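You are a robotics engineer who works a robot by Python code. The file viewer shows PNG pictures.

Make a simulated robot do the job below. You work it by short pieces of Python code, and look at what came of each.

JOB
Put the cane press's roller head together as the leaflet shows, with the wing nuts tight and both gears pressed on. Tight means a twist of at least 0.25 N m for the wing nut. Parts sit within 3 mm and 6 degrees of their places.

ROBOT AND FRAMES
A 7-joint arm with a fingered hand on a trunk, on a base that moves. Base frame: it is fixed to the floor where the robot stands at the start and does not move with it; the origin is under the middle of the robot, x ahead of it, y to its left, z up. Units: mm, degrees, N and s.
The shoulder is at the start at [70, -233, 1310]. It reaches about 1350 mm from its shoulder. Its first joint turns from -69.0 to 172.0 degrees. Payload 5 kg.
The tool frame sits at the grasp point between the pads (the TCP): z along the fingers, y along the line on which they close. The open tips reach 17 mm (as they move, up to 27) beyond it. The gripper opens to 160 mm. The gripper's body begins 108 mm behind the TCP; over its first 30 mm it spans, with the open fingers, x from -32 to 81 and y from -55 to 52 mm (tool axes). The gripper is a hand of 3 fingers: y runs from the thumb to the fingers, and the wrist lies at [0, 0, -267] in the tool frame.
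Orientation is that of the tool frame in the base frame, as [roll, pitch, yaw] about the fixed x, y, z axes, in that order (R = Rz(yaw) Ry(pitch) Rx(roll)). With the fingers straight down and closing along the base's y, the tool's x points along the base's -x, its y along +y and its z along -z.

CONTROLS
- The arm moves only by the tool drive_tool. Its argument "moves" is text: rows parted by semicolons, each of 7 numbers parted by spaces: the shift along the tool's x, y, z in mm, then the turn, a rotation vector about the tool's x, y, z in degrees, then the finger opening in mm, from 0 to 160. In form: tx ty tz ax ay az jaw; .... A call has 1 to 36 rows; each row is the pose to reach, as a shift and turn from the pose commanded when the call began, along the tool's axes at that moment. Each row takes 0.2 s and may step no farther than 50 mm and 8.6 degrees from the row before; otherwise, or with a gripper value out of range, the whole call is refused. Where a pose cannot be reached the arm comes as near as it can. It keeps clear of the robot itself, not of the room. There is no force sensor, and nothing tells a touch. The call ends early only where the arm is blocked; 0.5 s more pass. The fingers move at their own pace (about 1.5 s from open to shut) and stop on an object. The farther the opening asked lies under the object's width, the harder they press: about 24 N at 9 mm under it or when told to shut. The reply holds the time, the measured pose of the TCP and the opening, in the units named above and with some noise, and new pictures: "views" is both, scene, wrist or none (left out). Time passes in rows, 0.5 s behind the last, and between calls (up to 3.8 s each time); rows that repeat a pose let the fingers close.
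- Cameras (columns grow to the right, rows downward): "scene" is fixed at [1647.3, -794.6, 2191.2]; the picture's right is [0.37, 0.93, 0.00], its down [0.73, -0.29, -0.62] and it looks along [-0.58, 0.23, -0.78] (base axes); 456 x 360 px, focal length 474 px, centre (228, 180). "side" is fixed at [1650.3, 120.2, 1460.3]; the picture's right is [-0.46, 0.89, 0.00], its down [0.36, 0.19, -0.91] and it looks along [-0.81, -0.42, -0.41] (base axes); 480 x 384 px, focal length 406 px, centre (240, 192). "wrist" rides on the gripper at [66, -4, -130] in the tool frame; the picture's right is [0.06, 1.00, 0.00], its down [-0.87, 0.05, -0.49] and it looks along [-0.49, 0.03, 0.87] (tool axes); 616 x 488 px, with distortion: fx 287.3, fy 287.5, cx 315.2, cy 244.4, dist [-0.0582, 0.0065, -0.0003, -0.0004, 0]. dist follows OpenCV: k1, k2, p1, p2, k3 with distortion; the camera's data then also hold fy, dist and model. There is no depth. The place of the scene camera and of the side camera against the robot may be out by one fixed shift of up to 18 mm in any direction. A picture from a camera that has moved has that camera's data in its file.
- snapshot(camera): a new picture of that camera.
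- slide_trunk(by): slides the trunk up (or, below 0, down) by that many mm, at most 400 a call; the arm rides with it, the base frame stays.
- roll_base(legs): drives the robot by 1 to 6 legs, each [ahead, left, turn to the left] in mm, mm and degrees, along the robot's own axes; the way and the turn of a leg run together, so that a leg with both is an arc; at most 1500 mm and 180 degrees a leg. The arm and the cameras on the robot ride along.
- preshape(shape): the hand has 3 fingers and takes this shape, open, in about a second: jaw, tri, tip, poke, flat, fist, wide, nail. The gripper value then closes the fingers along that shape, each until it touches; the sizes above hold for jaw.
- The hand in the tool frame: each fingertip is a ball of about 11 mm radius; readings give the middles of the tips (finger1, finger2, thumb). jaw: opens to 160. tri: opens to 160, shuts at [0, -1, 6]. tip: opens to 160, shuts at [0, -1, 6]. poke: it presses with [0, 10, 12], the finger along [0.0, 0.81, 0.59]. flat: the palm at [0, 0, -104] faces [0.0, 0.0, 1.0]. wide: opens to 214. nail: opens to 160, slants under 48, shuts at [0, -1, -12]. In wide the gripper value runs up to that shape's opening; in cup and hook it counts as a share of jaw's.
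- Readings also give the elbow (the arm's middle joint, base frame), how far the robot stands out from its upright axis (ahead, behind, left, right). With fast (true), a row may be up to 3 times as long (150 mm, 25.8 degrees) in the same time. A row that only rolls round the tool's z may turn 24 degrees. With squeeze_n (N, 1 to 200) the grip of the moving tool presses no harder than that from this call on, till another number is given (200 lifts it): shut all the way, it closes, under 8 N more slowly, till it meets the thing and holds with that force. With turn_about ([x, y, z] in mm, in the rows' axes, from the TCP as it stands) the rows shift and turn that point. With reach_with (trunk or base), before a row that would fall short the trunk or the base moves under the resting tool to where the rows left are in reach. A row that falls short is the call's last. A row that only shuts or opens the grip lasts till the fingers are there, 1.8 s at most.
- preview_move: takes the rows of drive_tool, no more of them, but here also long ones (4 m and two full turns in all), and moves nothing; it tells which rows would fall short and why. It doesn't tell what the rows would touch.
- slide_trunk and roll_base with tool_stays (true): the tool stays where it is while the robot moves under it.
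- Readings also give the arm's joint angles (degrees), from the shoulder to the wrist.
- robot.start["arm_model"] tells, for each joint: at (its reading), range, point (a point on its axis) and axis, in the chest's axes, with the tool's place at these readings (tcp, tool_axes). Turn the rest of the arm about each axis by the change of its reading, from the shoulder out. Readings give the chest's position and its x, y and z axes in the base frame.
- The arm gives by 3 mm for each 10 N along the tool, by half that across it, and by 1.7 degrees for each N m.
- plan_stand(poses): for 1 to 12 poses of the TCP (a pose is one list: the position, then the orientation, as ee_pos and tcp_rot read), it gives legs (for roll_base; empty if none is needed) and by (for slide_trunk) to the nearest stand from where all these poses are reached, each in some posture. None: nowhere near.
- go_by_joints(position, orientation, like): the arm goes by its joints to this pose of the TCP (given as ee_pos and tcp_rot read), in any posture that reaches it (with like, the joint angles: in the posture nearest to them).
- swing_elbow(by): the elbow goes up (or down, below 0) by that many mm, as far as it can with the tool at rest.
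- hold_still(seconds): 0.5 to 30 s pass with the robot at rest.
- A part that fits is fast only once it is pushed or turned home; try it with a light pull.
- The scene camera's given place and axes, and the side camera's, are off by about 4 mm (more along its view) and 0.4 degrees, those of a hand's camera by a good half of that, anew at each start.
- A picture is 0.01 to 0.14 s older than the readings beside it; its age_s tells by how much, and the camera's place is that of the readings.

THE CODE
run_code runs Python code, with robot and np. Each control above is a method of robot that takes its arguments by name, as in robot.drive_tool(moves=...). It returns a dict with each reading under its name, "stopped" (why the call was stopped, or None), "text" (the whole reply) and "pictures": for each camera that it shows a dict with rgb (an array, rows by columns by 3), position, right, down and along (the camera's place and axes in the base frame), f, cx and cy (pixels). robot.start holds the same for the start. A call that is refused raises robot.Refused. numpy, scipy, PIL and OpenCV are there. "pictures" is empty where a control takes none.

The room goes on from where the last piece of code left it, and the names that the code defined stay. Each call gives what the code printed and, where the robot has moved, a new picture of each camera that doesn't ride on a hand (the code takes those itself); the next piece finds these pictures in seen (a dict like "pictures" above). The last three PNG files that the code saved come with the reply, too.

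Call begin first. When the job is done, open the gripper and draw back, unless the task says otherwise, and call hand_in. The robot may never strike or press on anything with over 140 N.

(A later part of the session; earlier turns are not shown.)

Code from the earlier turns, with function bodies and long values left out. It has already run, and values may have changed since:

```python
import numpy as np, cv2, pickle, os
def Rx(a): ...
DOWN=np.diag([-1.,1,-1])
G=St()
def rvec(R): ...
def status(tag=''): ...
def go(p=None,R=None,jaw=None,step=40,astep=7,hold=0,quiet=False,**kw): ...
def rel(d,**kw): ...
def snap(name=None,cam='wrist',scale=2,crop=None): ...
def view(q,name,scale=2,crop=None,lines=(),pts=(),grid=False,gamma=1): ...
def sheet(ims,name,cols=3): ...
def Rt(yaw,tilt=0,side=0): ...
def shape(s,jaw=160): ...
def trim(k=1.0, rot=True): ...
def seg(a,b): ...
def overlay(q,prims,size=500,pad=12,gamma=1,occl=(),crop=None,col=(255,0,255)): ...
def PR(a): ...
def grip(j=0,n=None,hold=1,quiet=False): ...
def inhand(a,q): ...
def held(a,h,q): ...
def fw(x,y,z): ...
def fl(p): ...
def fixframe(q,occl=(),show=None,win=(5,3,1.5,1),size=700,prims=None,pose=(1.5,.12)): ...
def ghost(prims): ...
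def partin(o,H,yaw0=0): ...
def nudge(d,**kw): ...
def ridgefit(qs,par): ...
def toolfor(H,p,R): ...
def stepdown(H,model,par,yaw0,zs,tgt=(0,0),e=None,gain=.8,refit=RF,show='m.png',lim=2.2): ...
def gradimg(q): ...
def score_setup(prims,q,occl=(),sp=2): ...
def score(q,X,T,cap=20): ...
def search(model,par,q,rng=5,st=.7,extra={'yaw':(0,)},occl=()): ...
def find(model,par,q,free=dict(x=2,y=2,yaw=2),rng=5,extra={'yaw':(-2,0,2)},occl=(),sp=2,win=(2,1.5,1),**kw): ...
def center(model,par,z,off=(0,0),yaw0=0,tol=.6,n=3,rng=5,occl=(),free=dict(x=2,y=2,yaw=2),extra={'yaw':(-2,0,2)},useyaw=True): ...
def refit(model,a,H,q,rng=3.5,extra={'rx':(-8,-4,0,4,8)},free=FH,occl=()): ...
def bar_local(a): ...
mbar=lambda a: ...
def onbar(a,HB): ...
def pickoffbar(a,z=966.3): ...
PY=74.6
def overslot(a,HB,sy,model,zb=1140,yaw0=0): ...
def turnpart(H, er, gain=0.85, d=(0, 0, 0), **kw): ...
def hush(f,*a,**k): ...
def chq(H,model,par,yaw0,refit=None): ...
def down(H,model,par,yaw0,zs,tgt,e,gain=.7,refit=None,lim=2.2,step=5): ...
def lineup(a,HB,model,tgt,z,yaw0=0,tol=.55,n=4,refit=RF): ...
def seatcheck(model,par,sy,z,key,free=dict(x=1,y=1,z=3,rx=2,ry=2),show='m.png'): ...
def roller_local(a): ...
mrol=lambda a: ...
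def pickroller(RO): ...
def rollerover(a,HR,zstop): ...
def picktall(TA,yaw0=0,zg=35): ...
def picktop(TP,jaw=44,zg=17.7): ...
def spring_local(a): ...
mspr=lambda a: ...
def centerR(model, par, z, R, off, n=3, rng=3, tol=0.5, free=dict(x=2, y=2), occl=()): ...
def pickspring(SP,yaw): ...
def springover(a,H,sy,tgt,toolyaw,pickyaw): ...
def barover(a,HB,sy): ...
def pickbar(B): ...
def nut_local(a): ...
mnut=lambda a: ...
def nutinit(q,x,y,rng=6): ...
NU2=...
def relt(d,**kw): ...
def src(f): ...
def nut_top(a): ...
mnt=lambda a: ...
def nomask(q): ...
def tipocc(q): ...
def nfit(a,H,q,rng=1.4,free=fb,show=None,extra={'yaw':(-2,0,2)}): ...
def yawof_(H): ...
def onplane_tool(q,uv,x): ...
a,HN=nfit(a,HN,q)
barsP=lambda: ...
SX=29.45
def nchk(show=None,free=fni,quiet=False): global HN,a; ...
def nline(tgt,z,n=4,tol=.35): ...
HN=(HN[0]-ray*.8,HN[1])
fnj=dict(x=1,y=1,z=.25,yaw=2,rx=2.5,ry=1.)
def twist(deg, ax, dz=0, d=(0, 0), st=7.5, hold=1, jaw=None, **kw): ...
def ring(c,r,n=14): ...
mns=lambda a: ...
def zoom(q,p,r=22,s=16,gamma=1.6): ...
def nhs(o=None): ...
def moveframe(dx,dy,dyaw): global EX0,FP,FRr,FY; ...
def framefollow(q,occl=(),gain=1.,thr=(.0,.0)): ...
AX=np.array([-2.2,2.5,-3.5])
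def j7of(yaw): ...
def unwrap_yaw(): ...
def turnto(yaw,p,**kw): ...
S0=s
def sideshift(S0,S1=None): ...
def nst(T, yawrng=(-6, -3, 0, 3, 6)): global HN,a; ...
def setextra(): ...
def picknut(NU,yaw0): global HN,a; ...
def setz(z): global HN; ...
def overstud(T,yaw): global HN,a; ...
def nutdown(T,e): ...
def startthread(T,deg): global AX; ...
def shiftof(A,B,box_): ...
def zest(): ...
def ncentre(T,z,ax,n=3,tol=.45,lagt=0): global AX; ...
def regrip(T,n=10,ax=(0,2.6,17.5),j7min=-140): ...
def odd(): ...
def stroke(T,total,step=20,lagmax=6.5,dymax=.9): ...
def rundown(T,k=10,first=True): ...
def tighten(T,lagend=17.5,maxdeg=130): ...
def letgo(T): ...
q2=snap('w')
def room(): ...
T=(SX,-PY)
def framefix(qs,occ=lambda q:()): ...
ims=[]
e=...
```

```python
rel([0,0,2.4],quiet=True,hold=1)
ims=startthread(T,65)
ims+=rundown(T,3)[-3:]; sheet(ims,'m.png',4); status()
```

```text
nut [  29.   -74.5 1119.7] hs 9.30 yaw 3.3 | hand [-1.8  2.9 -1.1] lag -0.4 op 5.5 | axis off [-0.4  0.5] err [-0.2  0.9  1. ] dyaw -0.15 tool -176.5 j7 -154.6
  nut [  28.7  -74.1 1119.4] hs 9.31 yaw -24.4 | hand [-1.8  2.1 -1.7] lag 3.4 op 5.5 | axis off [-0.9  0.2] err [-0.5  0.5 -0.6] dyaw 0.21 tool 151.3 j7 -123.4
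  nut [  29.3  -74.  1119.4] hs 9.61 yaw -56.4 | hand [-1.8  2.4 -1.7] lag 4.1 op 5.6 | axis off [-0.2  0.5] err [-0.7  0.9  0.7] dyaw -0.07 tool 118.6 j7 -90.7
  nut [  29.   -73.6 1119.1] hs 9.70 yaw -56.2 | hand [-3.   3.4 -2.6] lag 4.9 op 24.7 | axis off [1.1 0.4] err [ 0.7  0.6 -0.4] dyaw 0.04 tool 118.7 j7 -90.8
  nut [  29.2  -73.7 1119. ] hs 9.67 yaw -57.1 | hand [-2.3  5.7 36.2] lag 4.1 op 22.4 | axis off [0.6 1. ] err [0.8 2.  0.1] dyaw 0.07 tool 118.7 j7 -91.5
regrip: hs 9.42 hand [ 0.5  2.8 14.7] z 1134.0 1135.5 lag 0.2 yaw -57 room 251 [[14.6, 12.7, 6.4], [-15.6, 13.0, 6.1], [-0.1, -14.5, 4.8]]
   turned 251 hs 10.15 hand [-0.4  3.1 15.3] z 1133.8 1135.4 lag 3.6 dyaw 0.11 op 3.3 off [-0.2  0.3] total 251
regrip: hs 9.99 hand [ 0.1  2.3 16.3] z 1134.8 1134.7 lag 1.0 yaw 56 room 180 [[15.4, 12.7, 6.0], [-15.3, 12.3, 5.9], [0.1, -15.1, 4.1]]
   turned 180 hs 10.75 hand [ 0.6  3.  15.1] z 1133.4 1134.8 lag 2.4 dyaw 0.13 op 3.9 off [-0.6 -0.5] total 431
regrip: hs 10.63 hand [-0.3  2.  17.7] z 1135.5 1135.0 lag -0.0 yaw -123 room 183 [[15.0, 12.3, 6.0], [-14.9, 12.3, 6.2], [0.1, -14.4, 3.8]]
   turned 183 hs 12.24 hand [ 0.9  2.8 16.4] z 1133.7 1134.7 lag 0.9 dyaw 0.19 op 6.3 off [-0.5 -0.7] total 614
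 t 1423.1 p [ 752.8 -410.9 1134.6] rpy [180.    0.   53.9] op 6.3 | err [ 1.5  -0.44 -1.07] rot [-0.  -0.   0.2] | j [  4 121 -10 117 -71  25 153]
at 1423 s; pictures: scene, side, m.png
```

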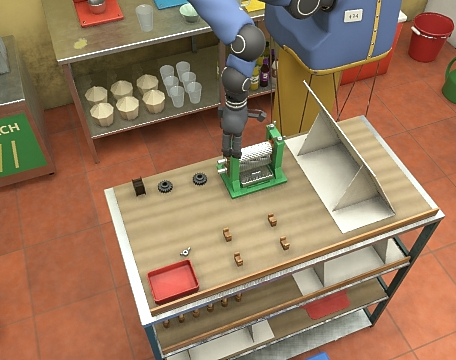

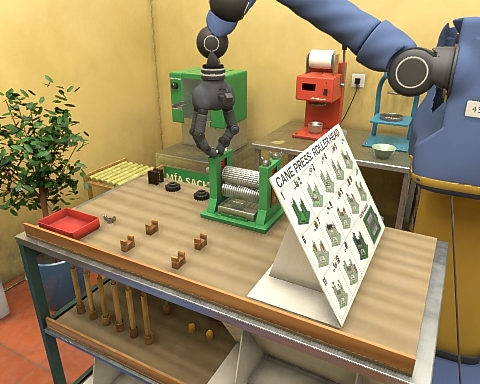

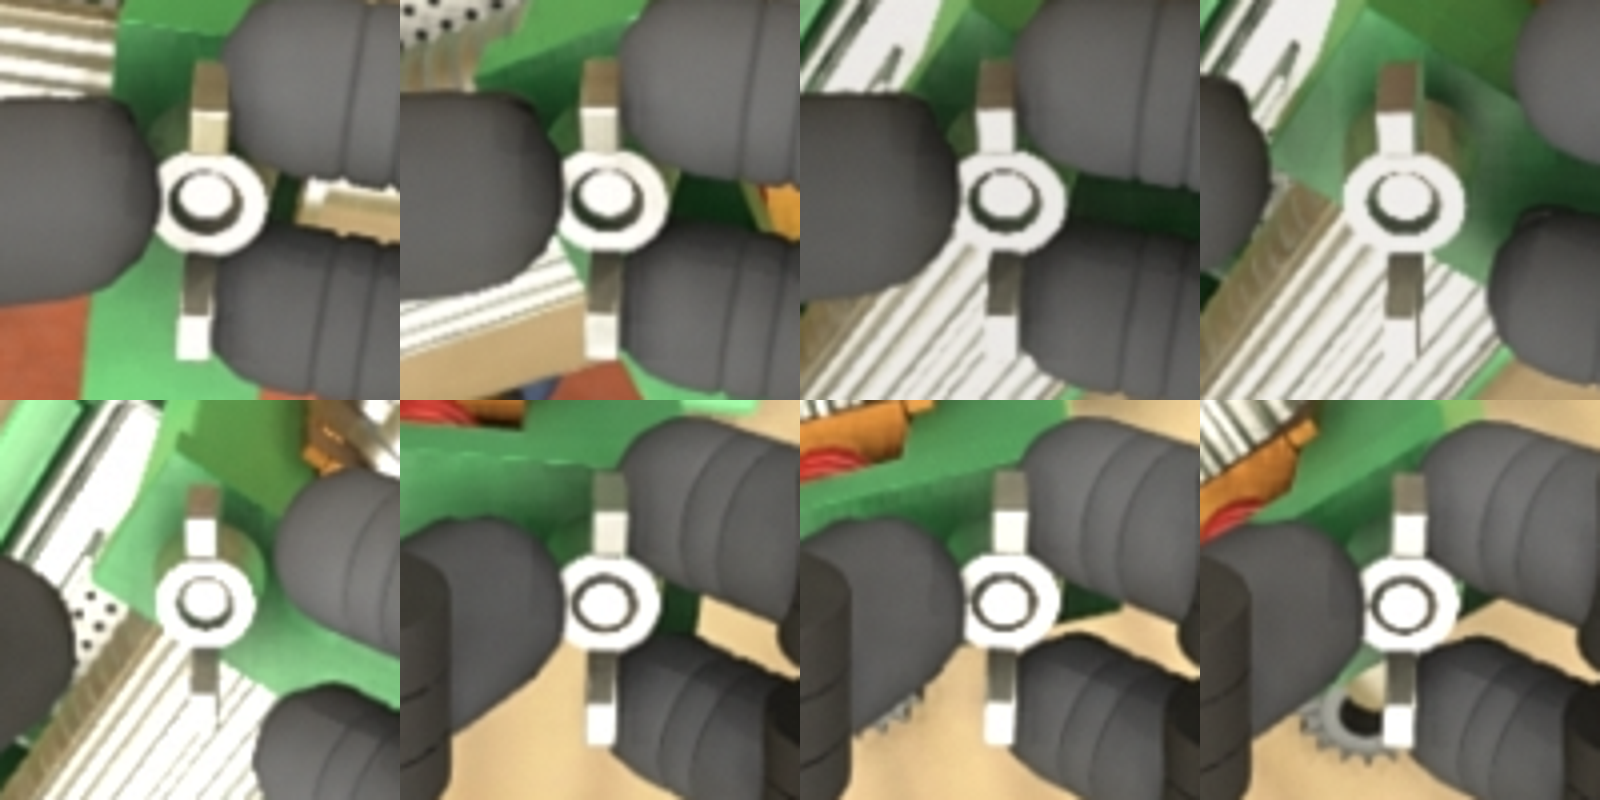

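```python
G.hs=11.4
ims=rundown(T,6); sheet(ims[-8:],'m.png',4); print(room(),a['yaw'])
```

```text
regrip: hs 11.55 hand [ 0.1  3.4 18.8] z 1136.1 1136.1 lag 0.1 yaw 56 room 181 [[14.8, 12.9, 5.9], [-15.3, 13.0, 5.8], [-0.4, -13.3, 4.9]]
   turned 181 hs 12.14 hand [-0.4  3.4 17.6] z 1134.2 1135.4 lag 2.9 dyaw 0.21 op 3.3 off [-0.9  0.2] total 181
regrip: hs 12.35 hand [ 0.1  2.5 18.7] z 1135.3 1135.3 lag 0.1 yaw -122 room 183 [[14.7, 11.9, 7.0], [-15.2, 13.3, 5.6], [0.4, -14.3, 4.6]]
   turned 183 hs 12.28 hand [-0.  3. 18.] z 1134.3 1135.4 lag 4.5 dyaw 0.31 op 3.2 off [-0.3 -0.1] total 364
regrip: hs 12.79 hand [-0.1  2.5 18.8] z 1135.0 1134.4 lag 0.2 yaw 60 room 186 [[15.6, 13.4, 5.6], [-15.0, 12.3, 6.7], [-0.2, -13.9, 3.7]]
   turned 186 hs 12.53 hand [ 0.2  2.9 18.6] z 1134.5 1134.9 lag 1.2 dyaw 0.09 op 5.4 off [-0.5 -0.4] total 550
regrip: hs 12.70 hand [-0.3  3.5 20. ] z 1135.8 1135.1 lag 0.3 yaw -125 room 181 [[15.7, 13.0, 6.2], [-15.5, 13.2, 6.8], [-0.1, -13.1, 4.8]]
   turned 181 hs 13.07 hand [-0.8  3.3 18.8] z 1134.2 1134.6 lag 4.2 dyaw 0.20 op 3.5 off [0.  0.8] total 730
regrip: hs 13.73 hand [-0.5  3.2 20.3] z 1135.4 1135.9 lag 0.0 yaw 60 room 185 [[15.0, 13.1, 5.6], [-15.3, 12.9, 6.9], [-0.2, -12.0, 3.7]]
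   turned 93 hs 13.84 hand [-0.1  2.7 19.6] z 1134.7 1135.0 lag 9.8 dyaw 0.29 op 5.5 off [0.2 0. ] total 823
resists [[14.0, 10.7, 4.6], [-15.2, 15.5, 7.4], [0.9, -11.6, 4.3]]
95.4 -22.815458708482293
at 1525 s; pictures: scene, side, m.png
```

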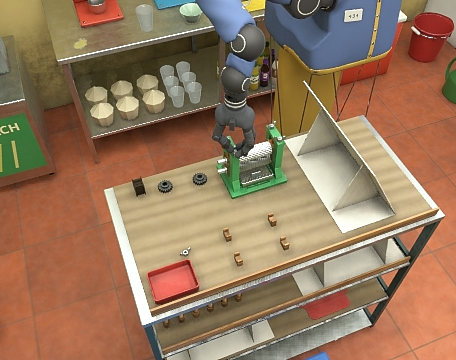

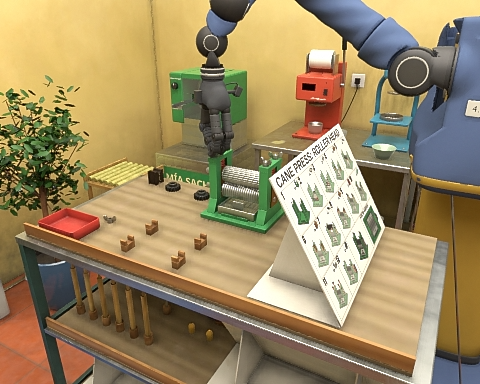

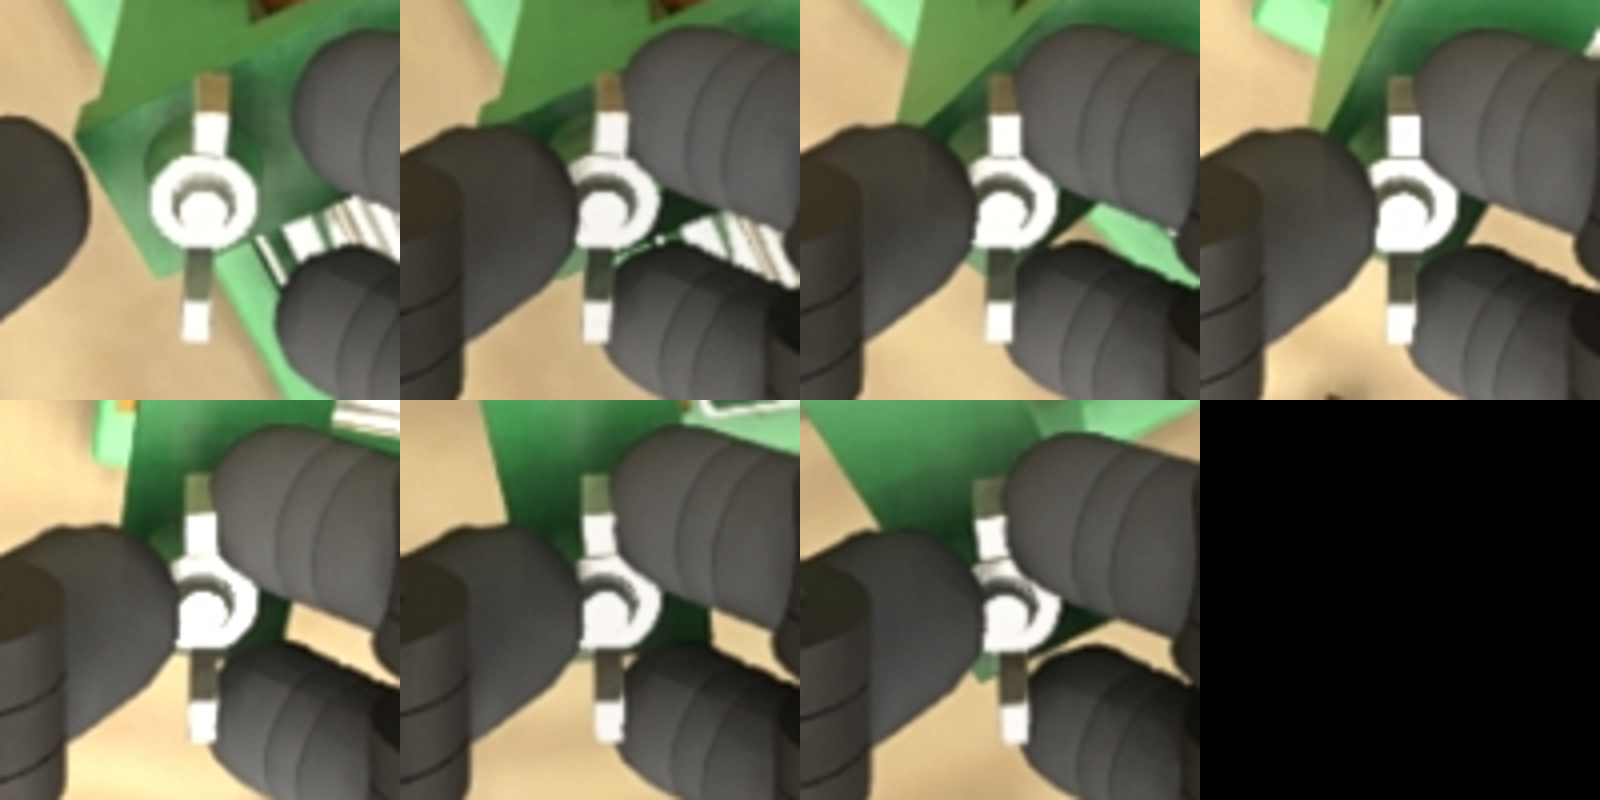

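```python
ZG=1133.6; rel([0,0,-1.2],quiet=True,hold=1)
ims=tighten(T,lagend=18.5,maxdeg=80); sheet(ims[-8:],'m.png',4); ZG=1134.6
```

```text
nut [  30.2  -74.6 1114.9] hs 13.84 yaw -23.6 | hand [-0.4  2.4 20.5] lag 9.0 op 3.4 | axis off [0.5 0.4] err [0.3 0.8 4.5] dyaw 0.26 tool -32.8 j7 60.5
  tool 8 nut 6.2 lag 10.5 dyaw 0.62 err [0.3 0.6 3.9] z 1135.6 off [0.5 0.1] [[8.6, 4.8], [13.9, 7.1], [-5.1, 1.6]]
  tool 16 nut 14.2 lag 10.6 dyaw 0.41 err [-0.2  0.3  4.4] z 1135.7 off [0.7 0.2] [[8.6, 4.8], [13.9, 7.1], [-5.1, 1.6]]
  tool 24 nut 21.2 lag 11.6 dyaw 0.38 err [0.9 1.5 5.3] z 1136.6 off [0.8 0.4] [[9.0, 3.4], [13.9, 7.1], [-5.1, 1.6]]
  tool 32 nut 28.9 lag 12.0 dyaw 0.45 err [0.3 1.7 4.9] z 1136.3 off [0.7 0.3] [[9.0, 3.4], [13.9, 7.1], [-5.1, 1.6]]
  tool 40 nut 41.0 lag 7.5 dyaw 0.70 err [0.5 2.  4.8] z 1136.3 off [0.8 0.4] [[9.0, 3.4], [15.0, 7.3], [-5.1, 1.6]]
  tool 48 nut 48.3 lag 8.1 dyaw 0.76 err [0.4 1.8 4.7] z 1136.3 off [1.1 0.4] [[9.0, 3.4], [15.0, 7.3], [-5.1, 1.6]]
  tool 56 nut 55.9 lag 8.7 dyaw 0.44 err [0.2 0.7 5.1] z 1136.3 off [ 1.1 -0. ] [[7.7, 4.1], [15.0, 7.3], [-5.1, 1.6]]
  tool 64 nut 63.7 lag 8.7 dyaw 0.73 err [0.8 1.  5.4] z 1136.6 off [1.3 0.3] [[7.7, 5.2], [15.0, 7.3], [-5.1, 1.6]]
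  tool 72 nut 64.6 lag 15.9 dyaw 0.61 err [0.5 0.9 6. ] z 1136.9 off [1.4 0.3] [[7.7, 5.2], [16.7, 6.7], [-5.1, 1.6]]
  tool 77 nut 68.6 lag 16.5 dyaw 1.01 err [0.2 0.6 5.8] z 1136.5 off [ 0.8 -0.2] [[7.7, 5.2], [16.7, 6.7], [-5.1, 1.6]]
  tool 82 nut 72.1 lag 18.0 dyaw 0.93 err [ 0.2 -0.1  5.8] z 1136.1 off [ 0.5 -0.4] [[7.7, 5.2], [16.7, 6.7], [-5.1, 1.6]]
at 1536 s; pictures: scene, side, m.png
```

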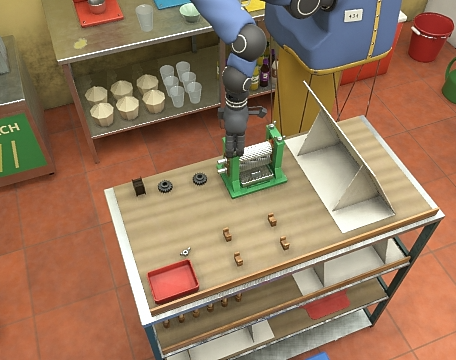

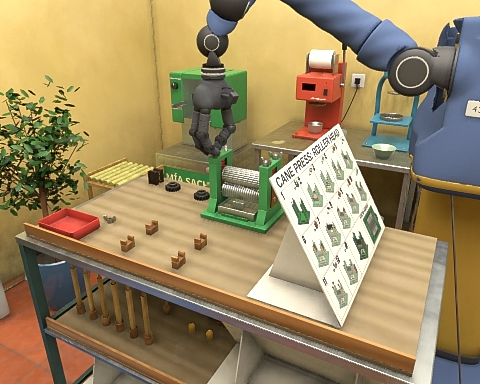

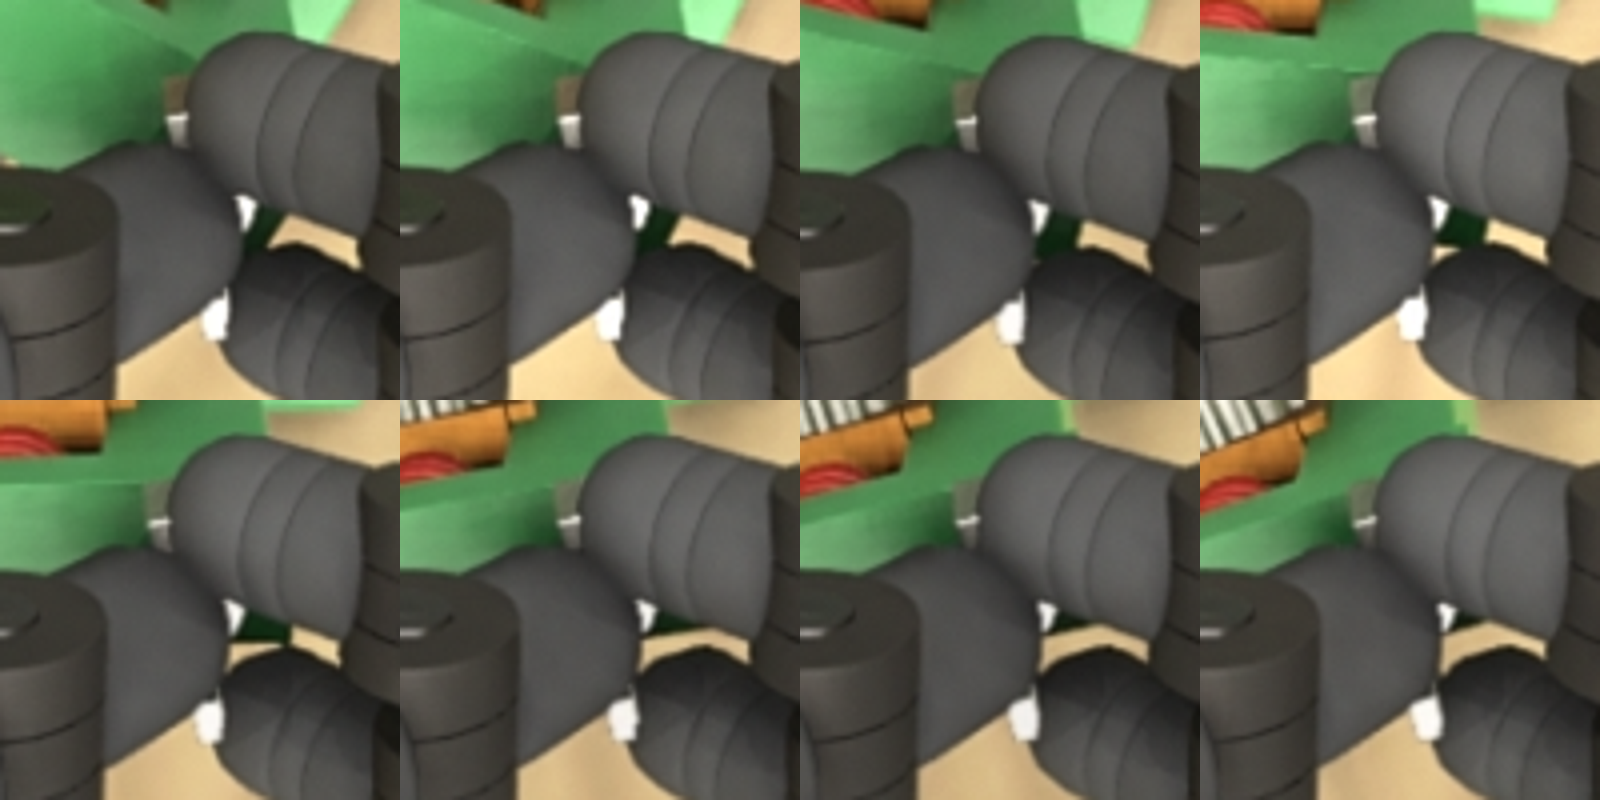

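```python
def letgo(T):
    d1=G.dyaw; up=max(0,G.q['P'][2]-G.cp[2]-1); twist(7,AX,hold=2,dz=up)
    grip(24,8,quiet=True); ims=[nst(T,yawrng=(-12,-8,-4,0,4,8,12))]; print('  wrist sprang back',round(d1-G.dyaw,2)); rel([0,0,26],step=12,quiet=True,hold=1); ims.append(nst(T)); return ims
ims=letgo(T); sheet(ims,'m.png',2); NF3=dict(a,z=1115.0); G.nuts.append(NF3); setextra(); S3=sideshift(S0)
```

```text
nut [  30.   -74.9 1114.9] hs 13.73 yaw -95.5 | hand [-1.2  3.8 21.4] lag 12.0 op 24.3 | axis off [-0.3  1.2] err [-0.3  1.4  0.6] dyaw 0.12 tool -108.0 j7 135.3
  wrist sprang back 0.81
  nut [  29.9  -74.7 1115. ] hs 14.04 yaw -95.2 | hand [-1.5  3.4 47.8] lag 12.3 op 24.2 | axis off [0.1 1.8] err [-0.   2.   1.5] dyaw 0.19 tool -107.9 j7 134.5
[('L', [0.7799999713897705, -0.23000000417232513], 0.993), ('M', [0.7099999785423279, -0.25999999046325684], 0.994), ('topL', [0.6899999976158142, 0.3100000023841858], 0.967), ('ref', [0.8799999952316284, -0.3199999928474426], 0.979)]
at 1539 s; pictures: scene, side, m.png
```

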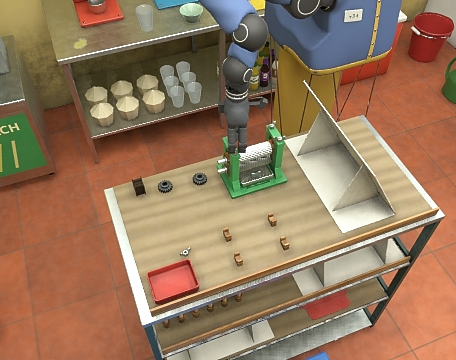

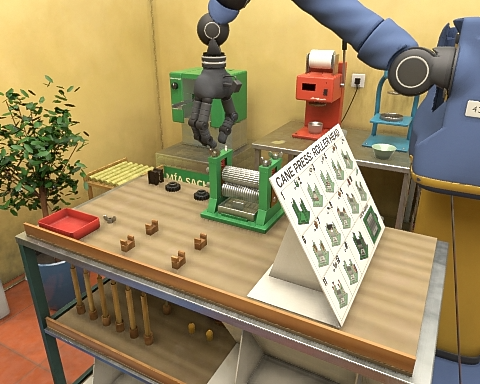

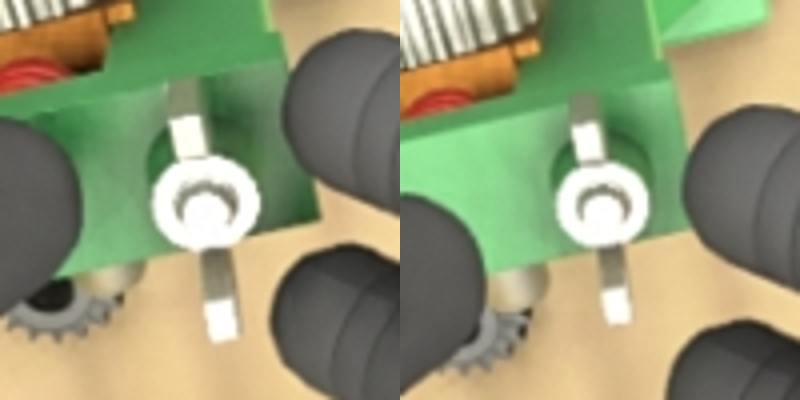

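```python
go(np.r_[G.cp[:2],1190],quiet=True); turnto(0,[860,-560,1190]); shape('nail'); grip(30,quiet=True)
turnto(118,[NU2['x'],NU2['y'],1100]); go([NU2['x'],NU2['y'],1000],hold=1,quiet=True); trim(.9); grip(24,quiet=True); status()
q=snap(); b=hush(find,mnut,NU2,q,rng=5); NU2.update(b); print('NU2',round(b['x'],1),round(b['y'],1),round(b['yaw'],1))
# footprint of the open thumb and fingers, drawn at the height of the tray's rim
c=np.array([b['x'],b['y'],975.]); R=Rt(b['yaw']+12)
def rect(x0,x1,y0,y1): P=[c+R@np.array([x,y-2.2,0]) for x,y in((x0,y0),(x1,y0),(x1,y1),(x0,y1))]; return [seg(P[i],P[(i+1)%4]) for i in range(4)]
overlay(q2,rect(-13,13,-85,-12)+rect(-26,26,12,85),900,crop=[200,60,420,260]).save('m.png'); view(q,'w.png',1.6)
```

```text
t 1555.0 p [ 932.8 -638.8 1001.2] rpy [-179.9   -0.1  -62. ] op 24.4 | err [ 0.56  0.03 -0.11] rot [ 0.02 -0.06 -0.02] | j [-42 138 -23  77 -16  46 -86] 
NU2 930.5 -642.3 105.8
at 1555 s; pictures: scene, side, m.png, w.png
```

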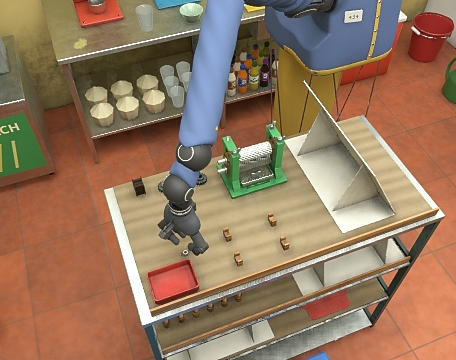

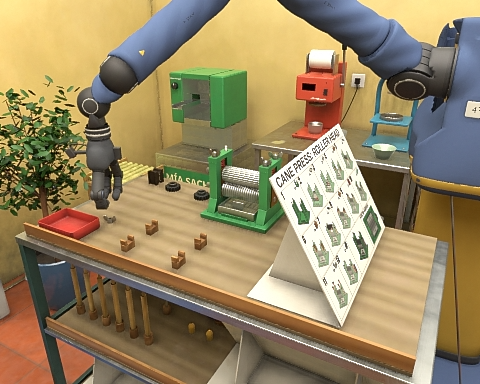

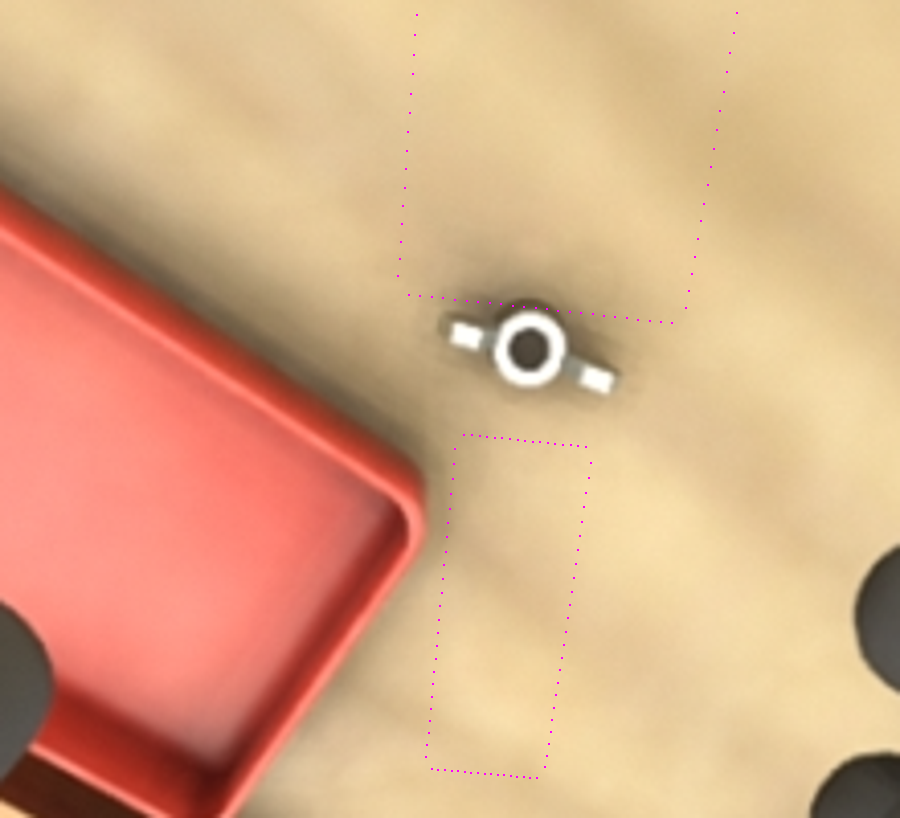

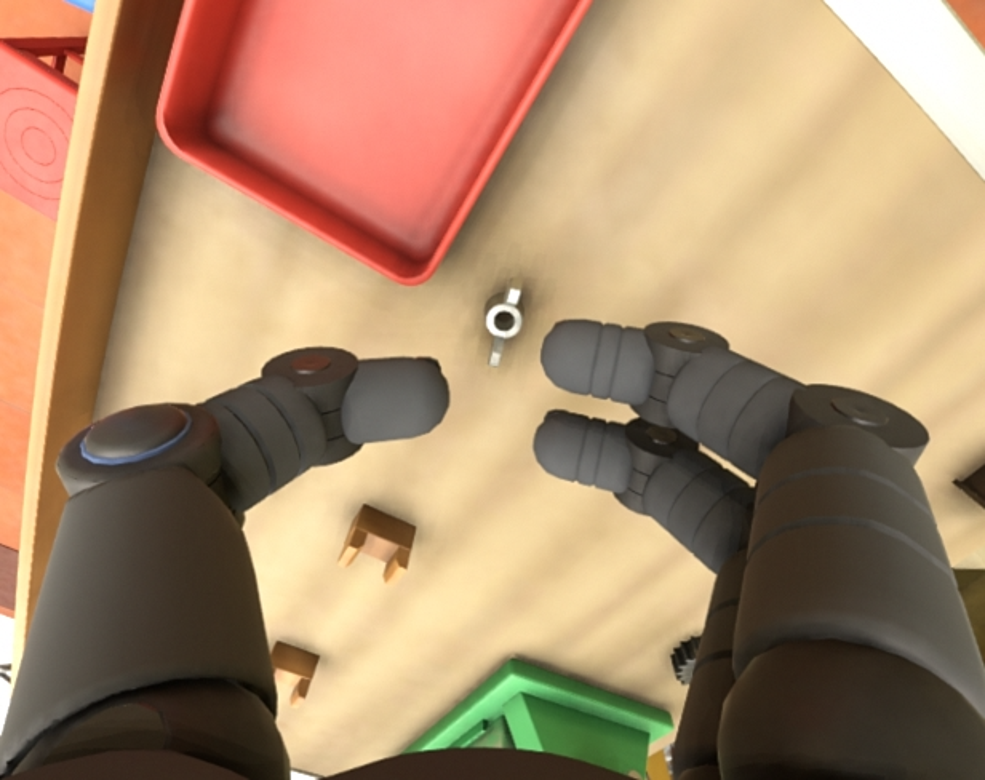

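```python
picknut(NU2,13); status(); q=snap('w',scale=1.5)
```

```text
nut at 930.2 -641.1 106.7
before [-0.2  2.   1.6]
945.9 945.6 1.2
944.9 943.0 -0.4
943.9 943.1 0.7
[-0.25  1.58 -2.94]
  nut in hand [ 0.03  1.1  -2.75] rot [  0.79  -0.45 -12.77] op 4.7 [[14.7, 11.9, -12.0], [-15.4, 11.5, -11.6], [0.4, -16.4, -13.2]]
  nut in hand [ 0.08  0.93 -2.74] rot [  0.52  -0.7  -13.39] op 4.4 [[14.5, 10.4, -11.9], [-15.4, 11.5, -11.6], [0.4, -16.4, -13.2]]
z 965.9386390817608
 t 1566.4 p [ 931.7 -643.6  963.8] rpy [-180.     0.1  -61.5] op 4.4 | err [-2.19 -3.16 -0.12] rot [0.12 0.21 0.28] | j [-45 136 -21  76 -16  44 -86]
at 1566 s; pictures: scene, side, m.png, w.png
```

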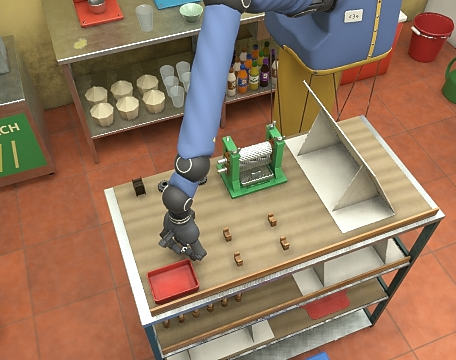

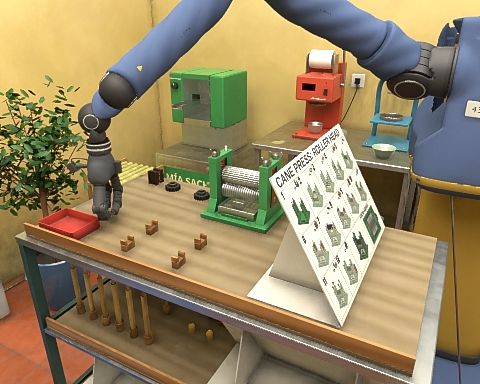

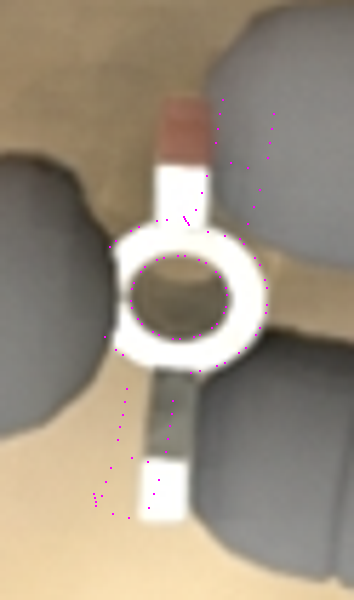

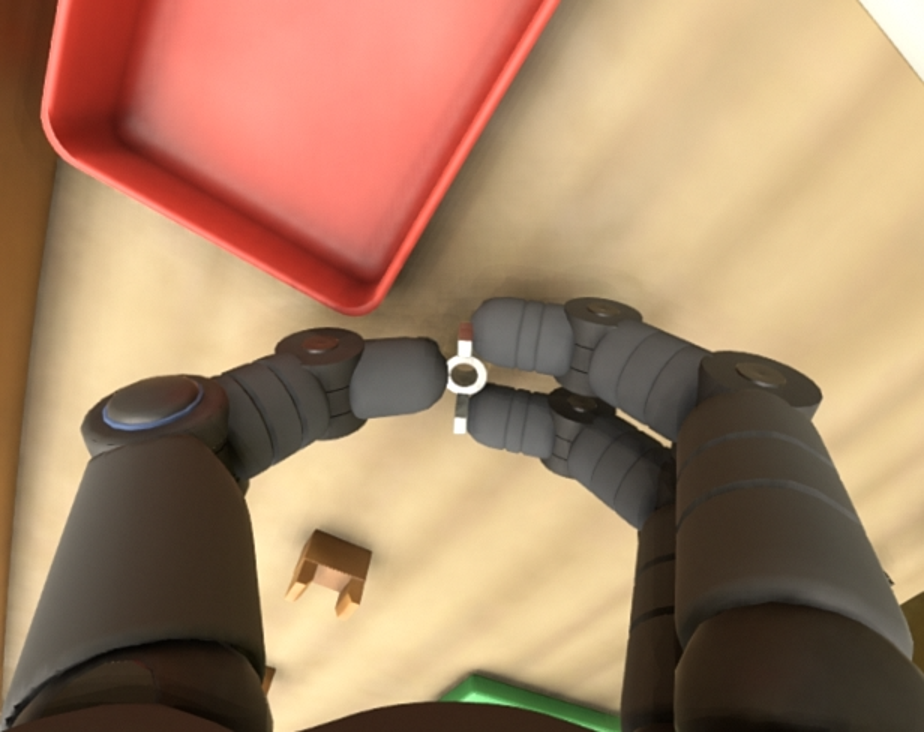

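```python
a,HN=nfit(a,HN,q,free=fnj,extra={'yaw':(9,11,13,15)})
rel([-8,6,60],step=15,quiet=True); go([900,-600,1190],step=25,quiet=True)
T=(-SX,-PY); turnto(25,fw(*T,1190))
e,er=overstud(T,25)
```

```text
nut in hand [ 0.03  1.08 -2.71] rot [ 1.99 -0.84  0.12] op 4.4 [[14.5, 10.4, -11.9], [-15.4, 11.5, -11.6], [0.4, -16.4, -13.2]]
  nut in hand [-0.26  1.32 -2.1 ] rot [ 3.11 -1.03 -0.09] op 4.3 [[14.5, 10.4, -11.9], [-15.4, 11.5, -11.6], [0.4, -16.4, -13.2]]
  nut [ -32.   -74.8 1176.5] tilt [3.3 0.6] yaw 25.2| hand [-0.4  1.4 -1.9] -0.2 op 4.3 | dz -0.1 dyaw 0.05 toolyaw 25.2 j7 0.2
  nut [ -28.9  -75.  1149.8] tilt [2.2 0.7] yaw 25.1| hand [-0.5  1.5 -1.8] -0.3 op 4.3 | dz 0.7 dyaw 0.13 toolyaw 25.3 j7 1.8
  nut [ -28.9  -75.  1149.7] tilt [2.4 0.7] yaw 25.1| hand [-0.5  1.5 -1.8] -0.3 op 4.3 | dz 0.7 dyaw 0.13 toolyaw 25.3 j7 1.8
  nut [ -30.   -73.6 1133.1] tilt [2.1 1.2] yaw 25.3| hand [-0.5  1.7 -1.8] -0.2 op 4.6 | dz -0.3 dyaw 0.21 toolyaw 25.4 j7 3.0
  nut [ -29.7  -74.7 1135.1] tilt [4.4 2.7] yaw 25.6| hand [-0.8  1.9 -1.8] 0.1 op 4.7 | dz 0.8 dyaw 0.21 toolyaw 25.3 j7 3.5
  nut [ -29.6  -74.2 1132.4] tilt [3.2 2.5] yaw 25.6| hand [-0.8  2.2 -1.8] 0.2 op 4.7 | dz -0.4 dyaw 0.26 toolyaw 25.3 j7 4.9
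  nut [ -29.6  -74.4 1133.1] tilt [1.2 1.6] yaw 25.3| hand [-0.7  2.3 -1.8] 0.0 op 4.7 | dz -0.6 dyaw 0.11 toolyaw 25.2 j7 6.1
at 1580 s; pictures: scene, side, m.png
```

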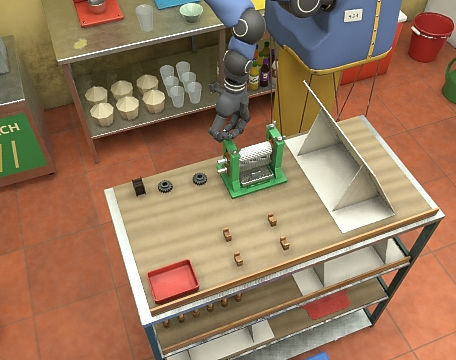

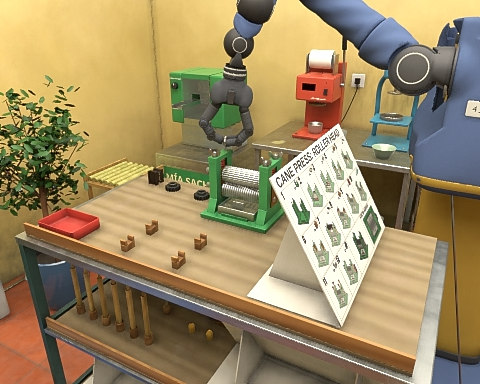

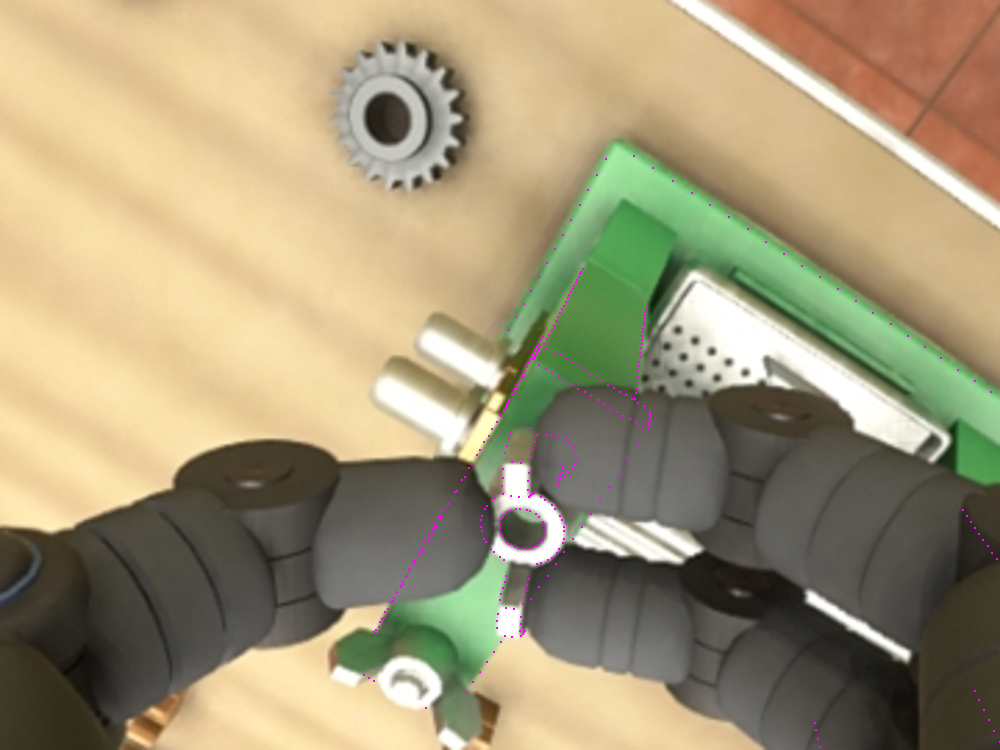

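```python
status(); e,er=nchk(free=fnj); print(rvec(DOWN@HN[1]))
sheet([zoom(G.o,PR(a)[0]+[0,0,11],r=45,s=7,gamma=1.3),overlay(nomask(G.o),mnut(a),630,pad=8,gamma=1.3)],'m.png',2)
```

```text
t 1579.5 p [ 697.1 -413.  1131.6] rpy [-171.6   -0.7 -154.9] op 4.7 | err [ 0.72 -0.96 -0.4 ] rot [0.   0.01 0.05] | j [ 13 126 -19 127 -67  17   6] 
  nut [ -29.6  -74.4 1133.1] tilt [1.  1.8] yaw 25.3| hand [-0.6  2.3 -1.8] 0.0 op 4.7 | dz -0.6 dyaw 0.11 toolyaw 25.2 j7 6.1
[10.23  0.36  0.  ]
at 1580 s; pictures: m.png
```

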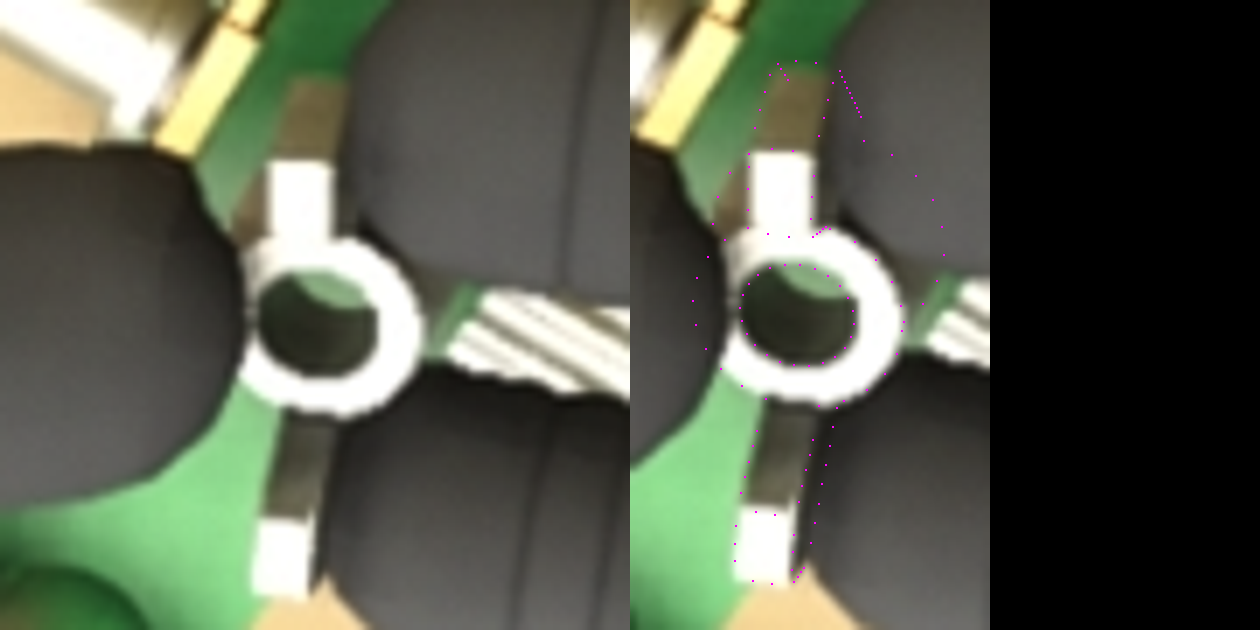

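```python
ims=[]
for z in (1130,1128.3,1126.6,1125,1123.3):
    turnpart(HN,er*(np.abs(er)>1.5),gain=.5,d=[.55*(T[0]-e[0]),.55*(T[1]-e[1]),z-e[2]],quiet=True,step=3)
    e,er=nchk(True,free=fnj); ims.append(G.im.resize((400,400)))
    if np.abs(er).max()>6 or e[2]-z>1.8: print('stop'); break
sheet(ims,'m.png',3); status()
```

```text
nut [ -29.8  -75.6 1130.1] tilt [0.4 0.6] yaw 25.6| hand [-0.6  2.2 -1.8] 0.3 op 4.5 | dz 0.0 dyaw 0.22 toolyaw 25.3 j7 6.1
  nut [ -29.1  -74.9 1128.3] tilt [2.9 2.4] yaw 25.9| hand [-0.7  2.7 -1.9] 0.6 op 4.6 | dz 0.4 dyaw 0.20 toolyaw 25.2 j7 6.1
  nut [ -31.8  -76.  1126.7] tilt [2.9 1.6] yaw 24.7| hand [ 1.   2.4 -1.9] -0.5 op 4.5 | dz -0.1 dyaw 0.19 toolyaw 25.2 j7 7.3
  nut [ -30.5  -76.1 1125.9] tilt [-0.1  0.3] yaw 25.5| hand [ 1.5  1.8 -1.7] 0.3 op 4.4 | dz 1.5 dyaw 0.10 toolyaw 25.2 j7 8.3
  nut [ -28.5  -77.1 1125. ] tilt [1.6 1.8] yaw 23.1| hand [ 0.5 -0.1 -1.3] -1.8 op 5.1 | dz 2.5 dyaw 0.08 toolyaw 25.2 j7 8.4
 t 1582.6 p [ 697.2 -412.6 1123.8] rpy [-167.6    0.5 -154.9] op 5.1 | err [-1.23 -2.61  2.61] rot [-0.14  0.06  0.03] | j [ 14 125 -20 130 -66  11   8]
at 1583 s; pictures: scene, side, m.png
```

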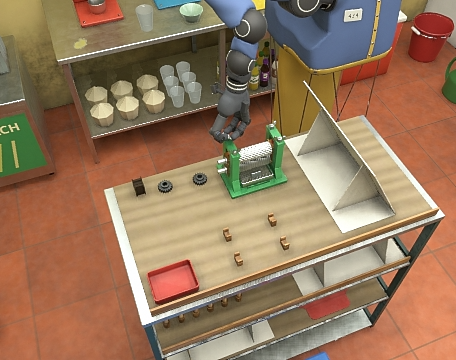

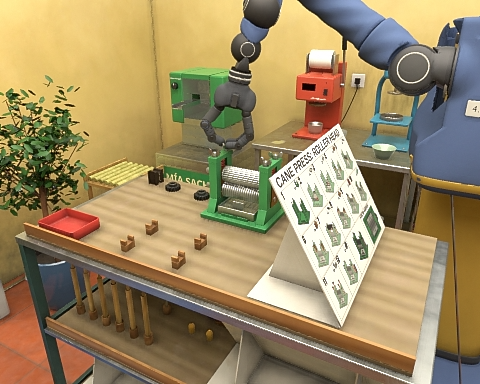

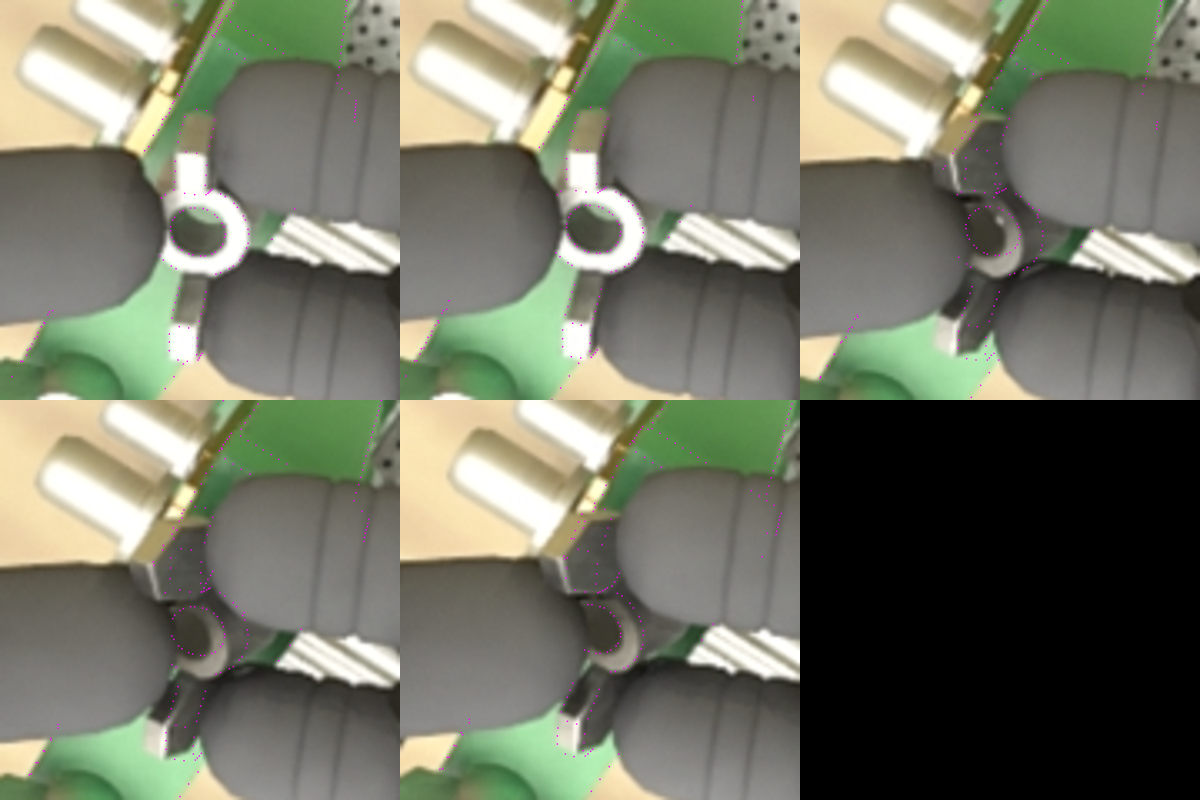

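```python
q=snap(); o=nomask(hush(fixframe,q,ghost(mnut(a)))); print(q['tips'].tolist(),q['op'],o['P']-q['P'])
best=None
for rx in (30,35,40,45,50,55):
    Rn=DOWN@Rx(-rx) if False else None
H0=(np.array([-.6,2.3,-1.8]),HN[1].copy())
def withroll(rx,cy=0.,cz=-10.):
    R=DOWN.T@Rx(rx); c=np.array([-.3,cy,cz]); return (c-R@np.array([0,0,9.]),R)
res=[]
for rx in (30,36,42,48,54):
    b=held(a,withroll(rx),o)
    b=hush(find,mnut,b,o,free=dict(x=2,y=2,z=1,yaw=3,rx=4,ry=2),rng=4.2,extra={'yaw':(0,)},occl=tipocc(o),sp=1); H=inhand(b,o); print(rx,H[0].round(1),rvec(DOWN@H[1])); res.append(b)
view(q,'w.png',9,crop=[265,200,365,305],gamma=.6)
sheet([overlay(o,mnut(b),420,crop=[275,205,355,300],gamma=.6) for b in res],'m.png',3)
```

```text
[[15.0, 9.1, -13.4], [-14.4, 10.3, -12.5], [0.3, -16.2, -15.1]] 5.1 [0.71 0.13 0.06]
30 [ 0.6  3.4 -1.7] [29.44  0.9   0.55]
36 [ 0.8  4.  -2.4] [34.97  0.81  1.24]
42 [ 0.2  5.5 -3. ] [42.27  1.03  0.89]
48 [ 0.4  6.6 -4. ] [47.75  0.48  0.52]
54 [ 0.5  7.1 -4.7] [51.1   0.37 -0.6 ]
at 1583 s; pictures: w.png, m.png
```

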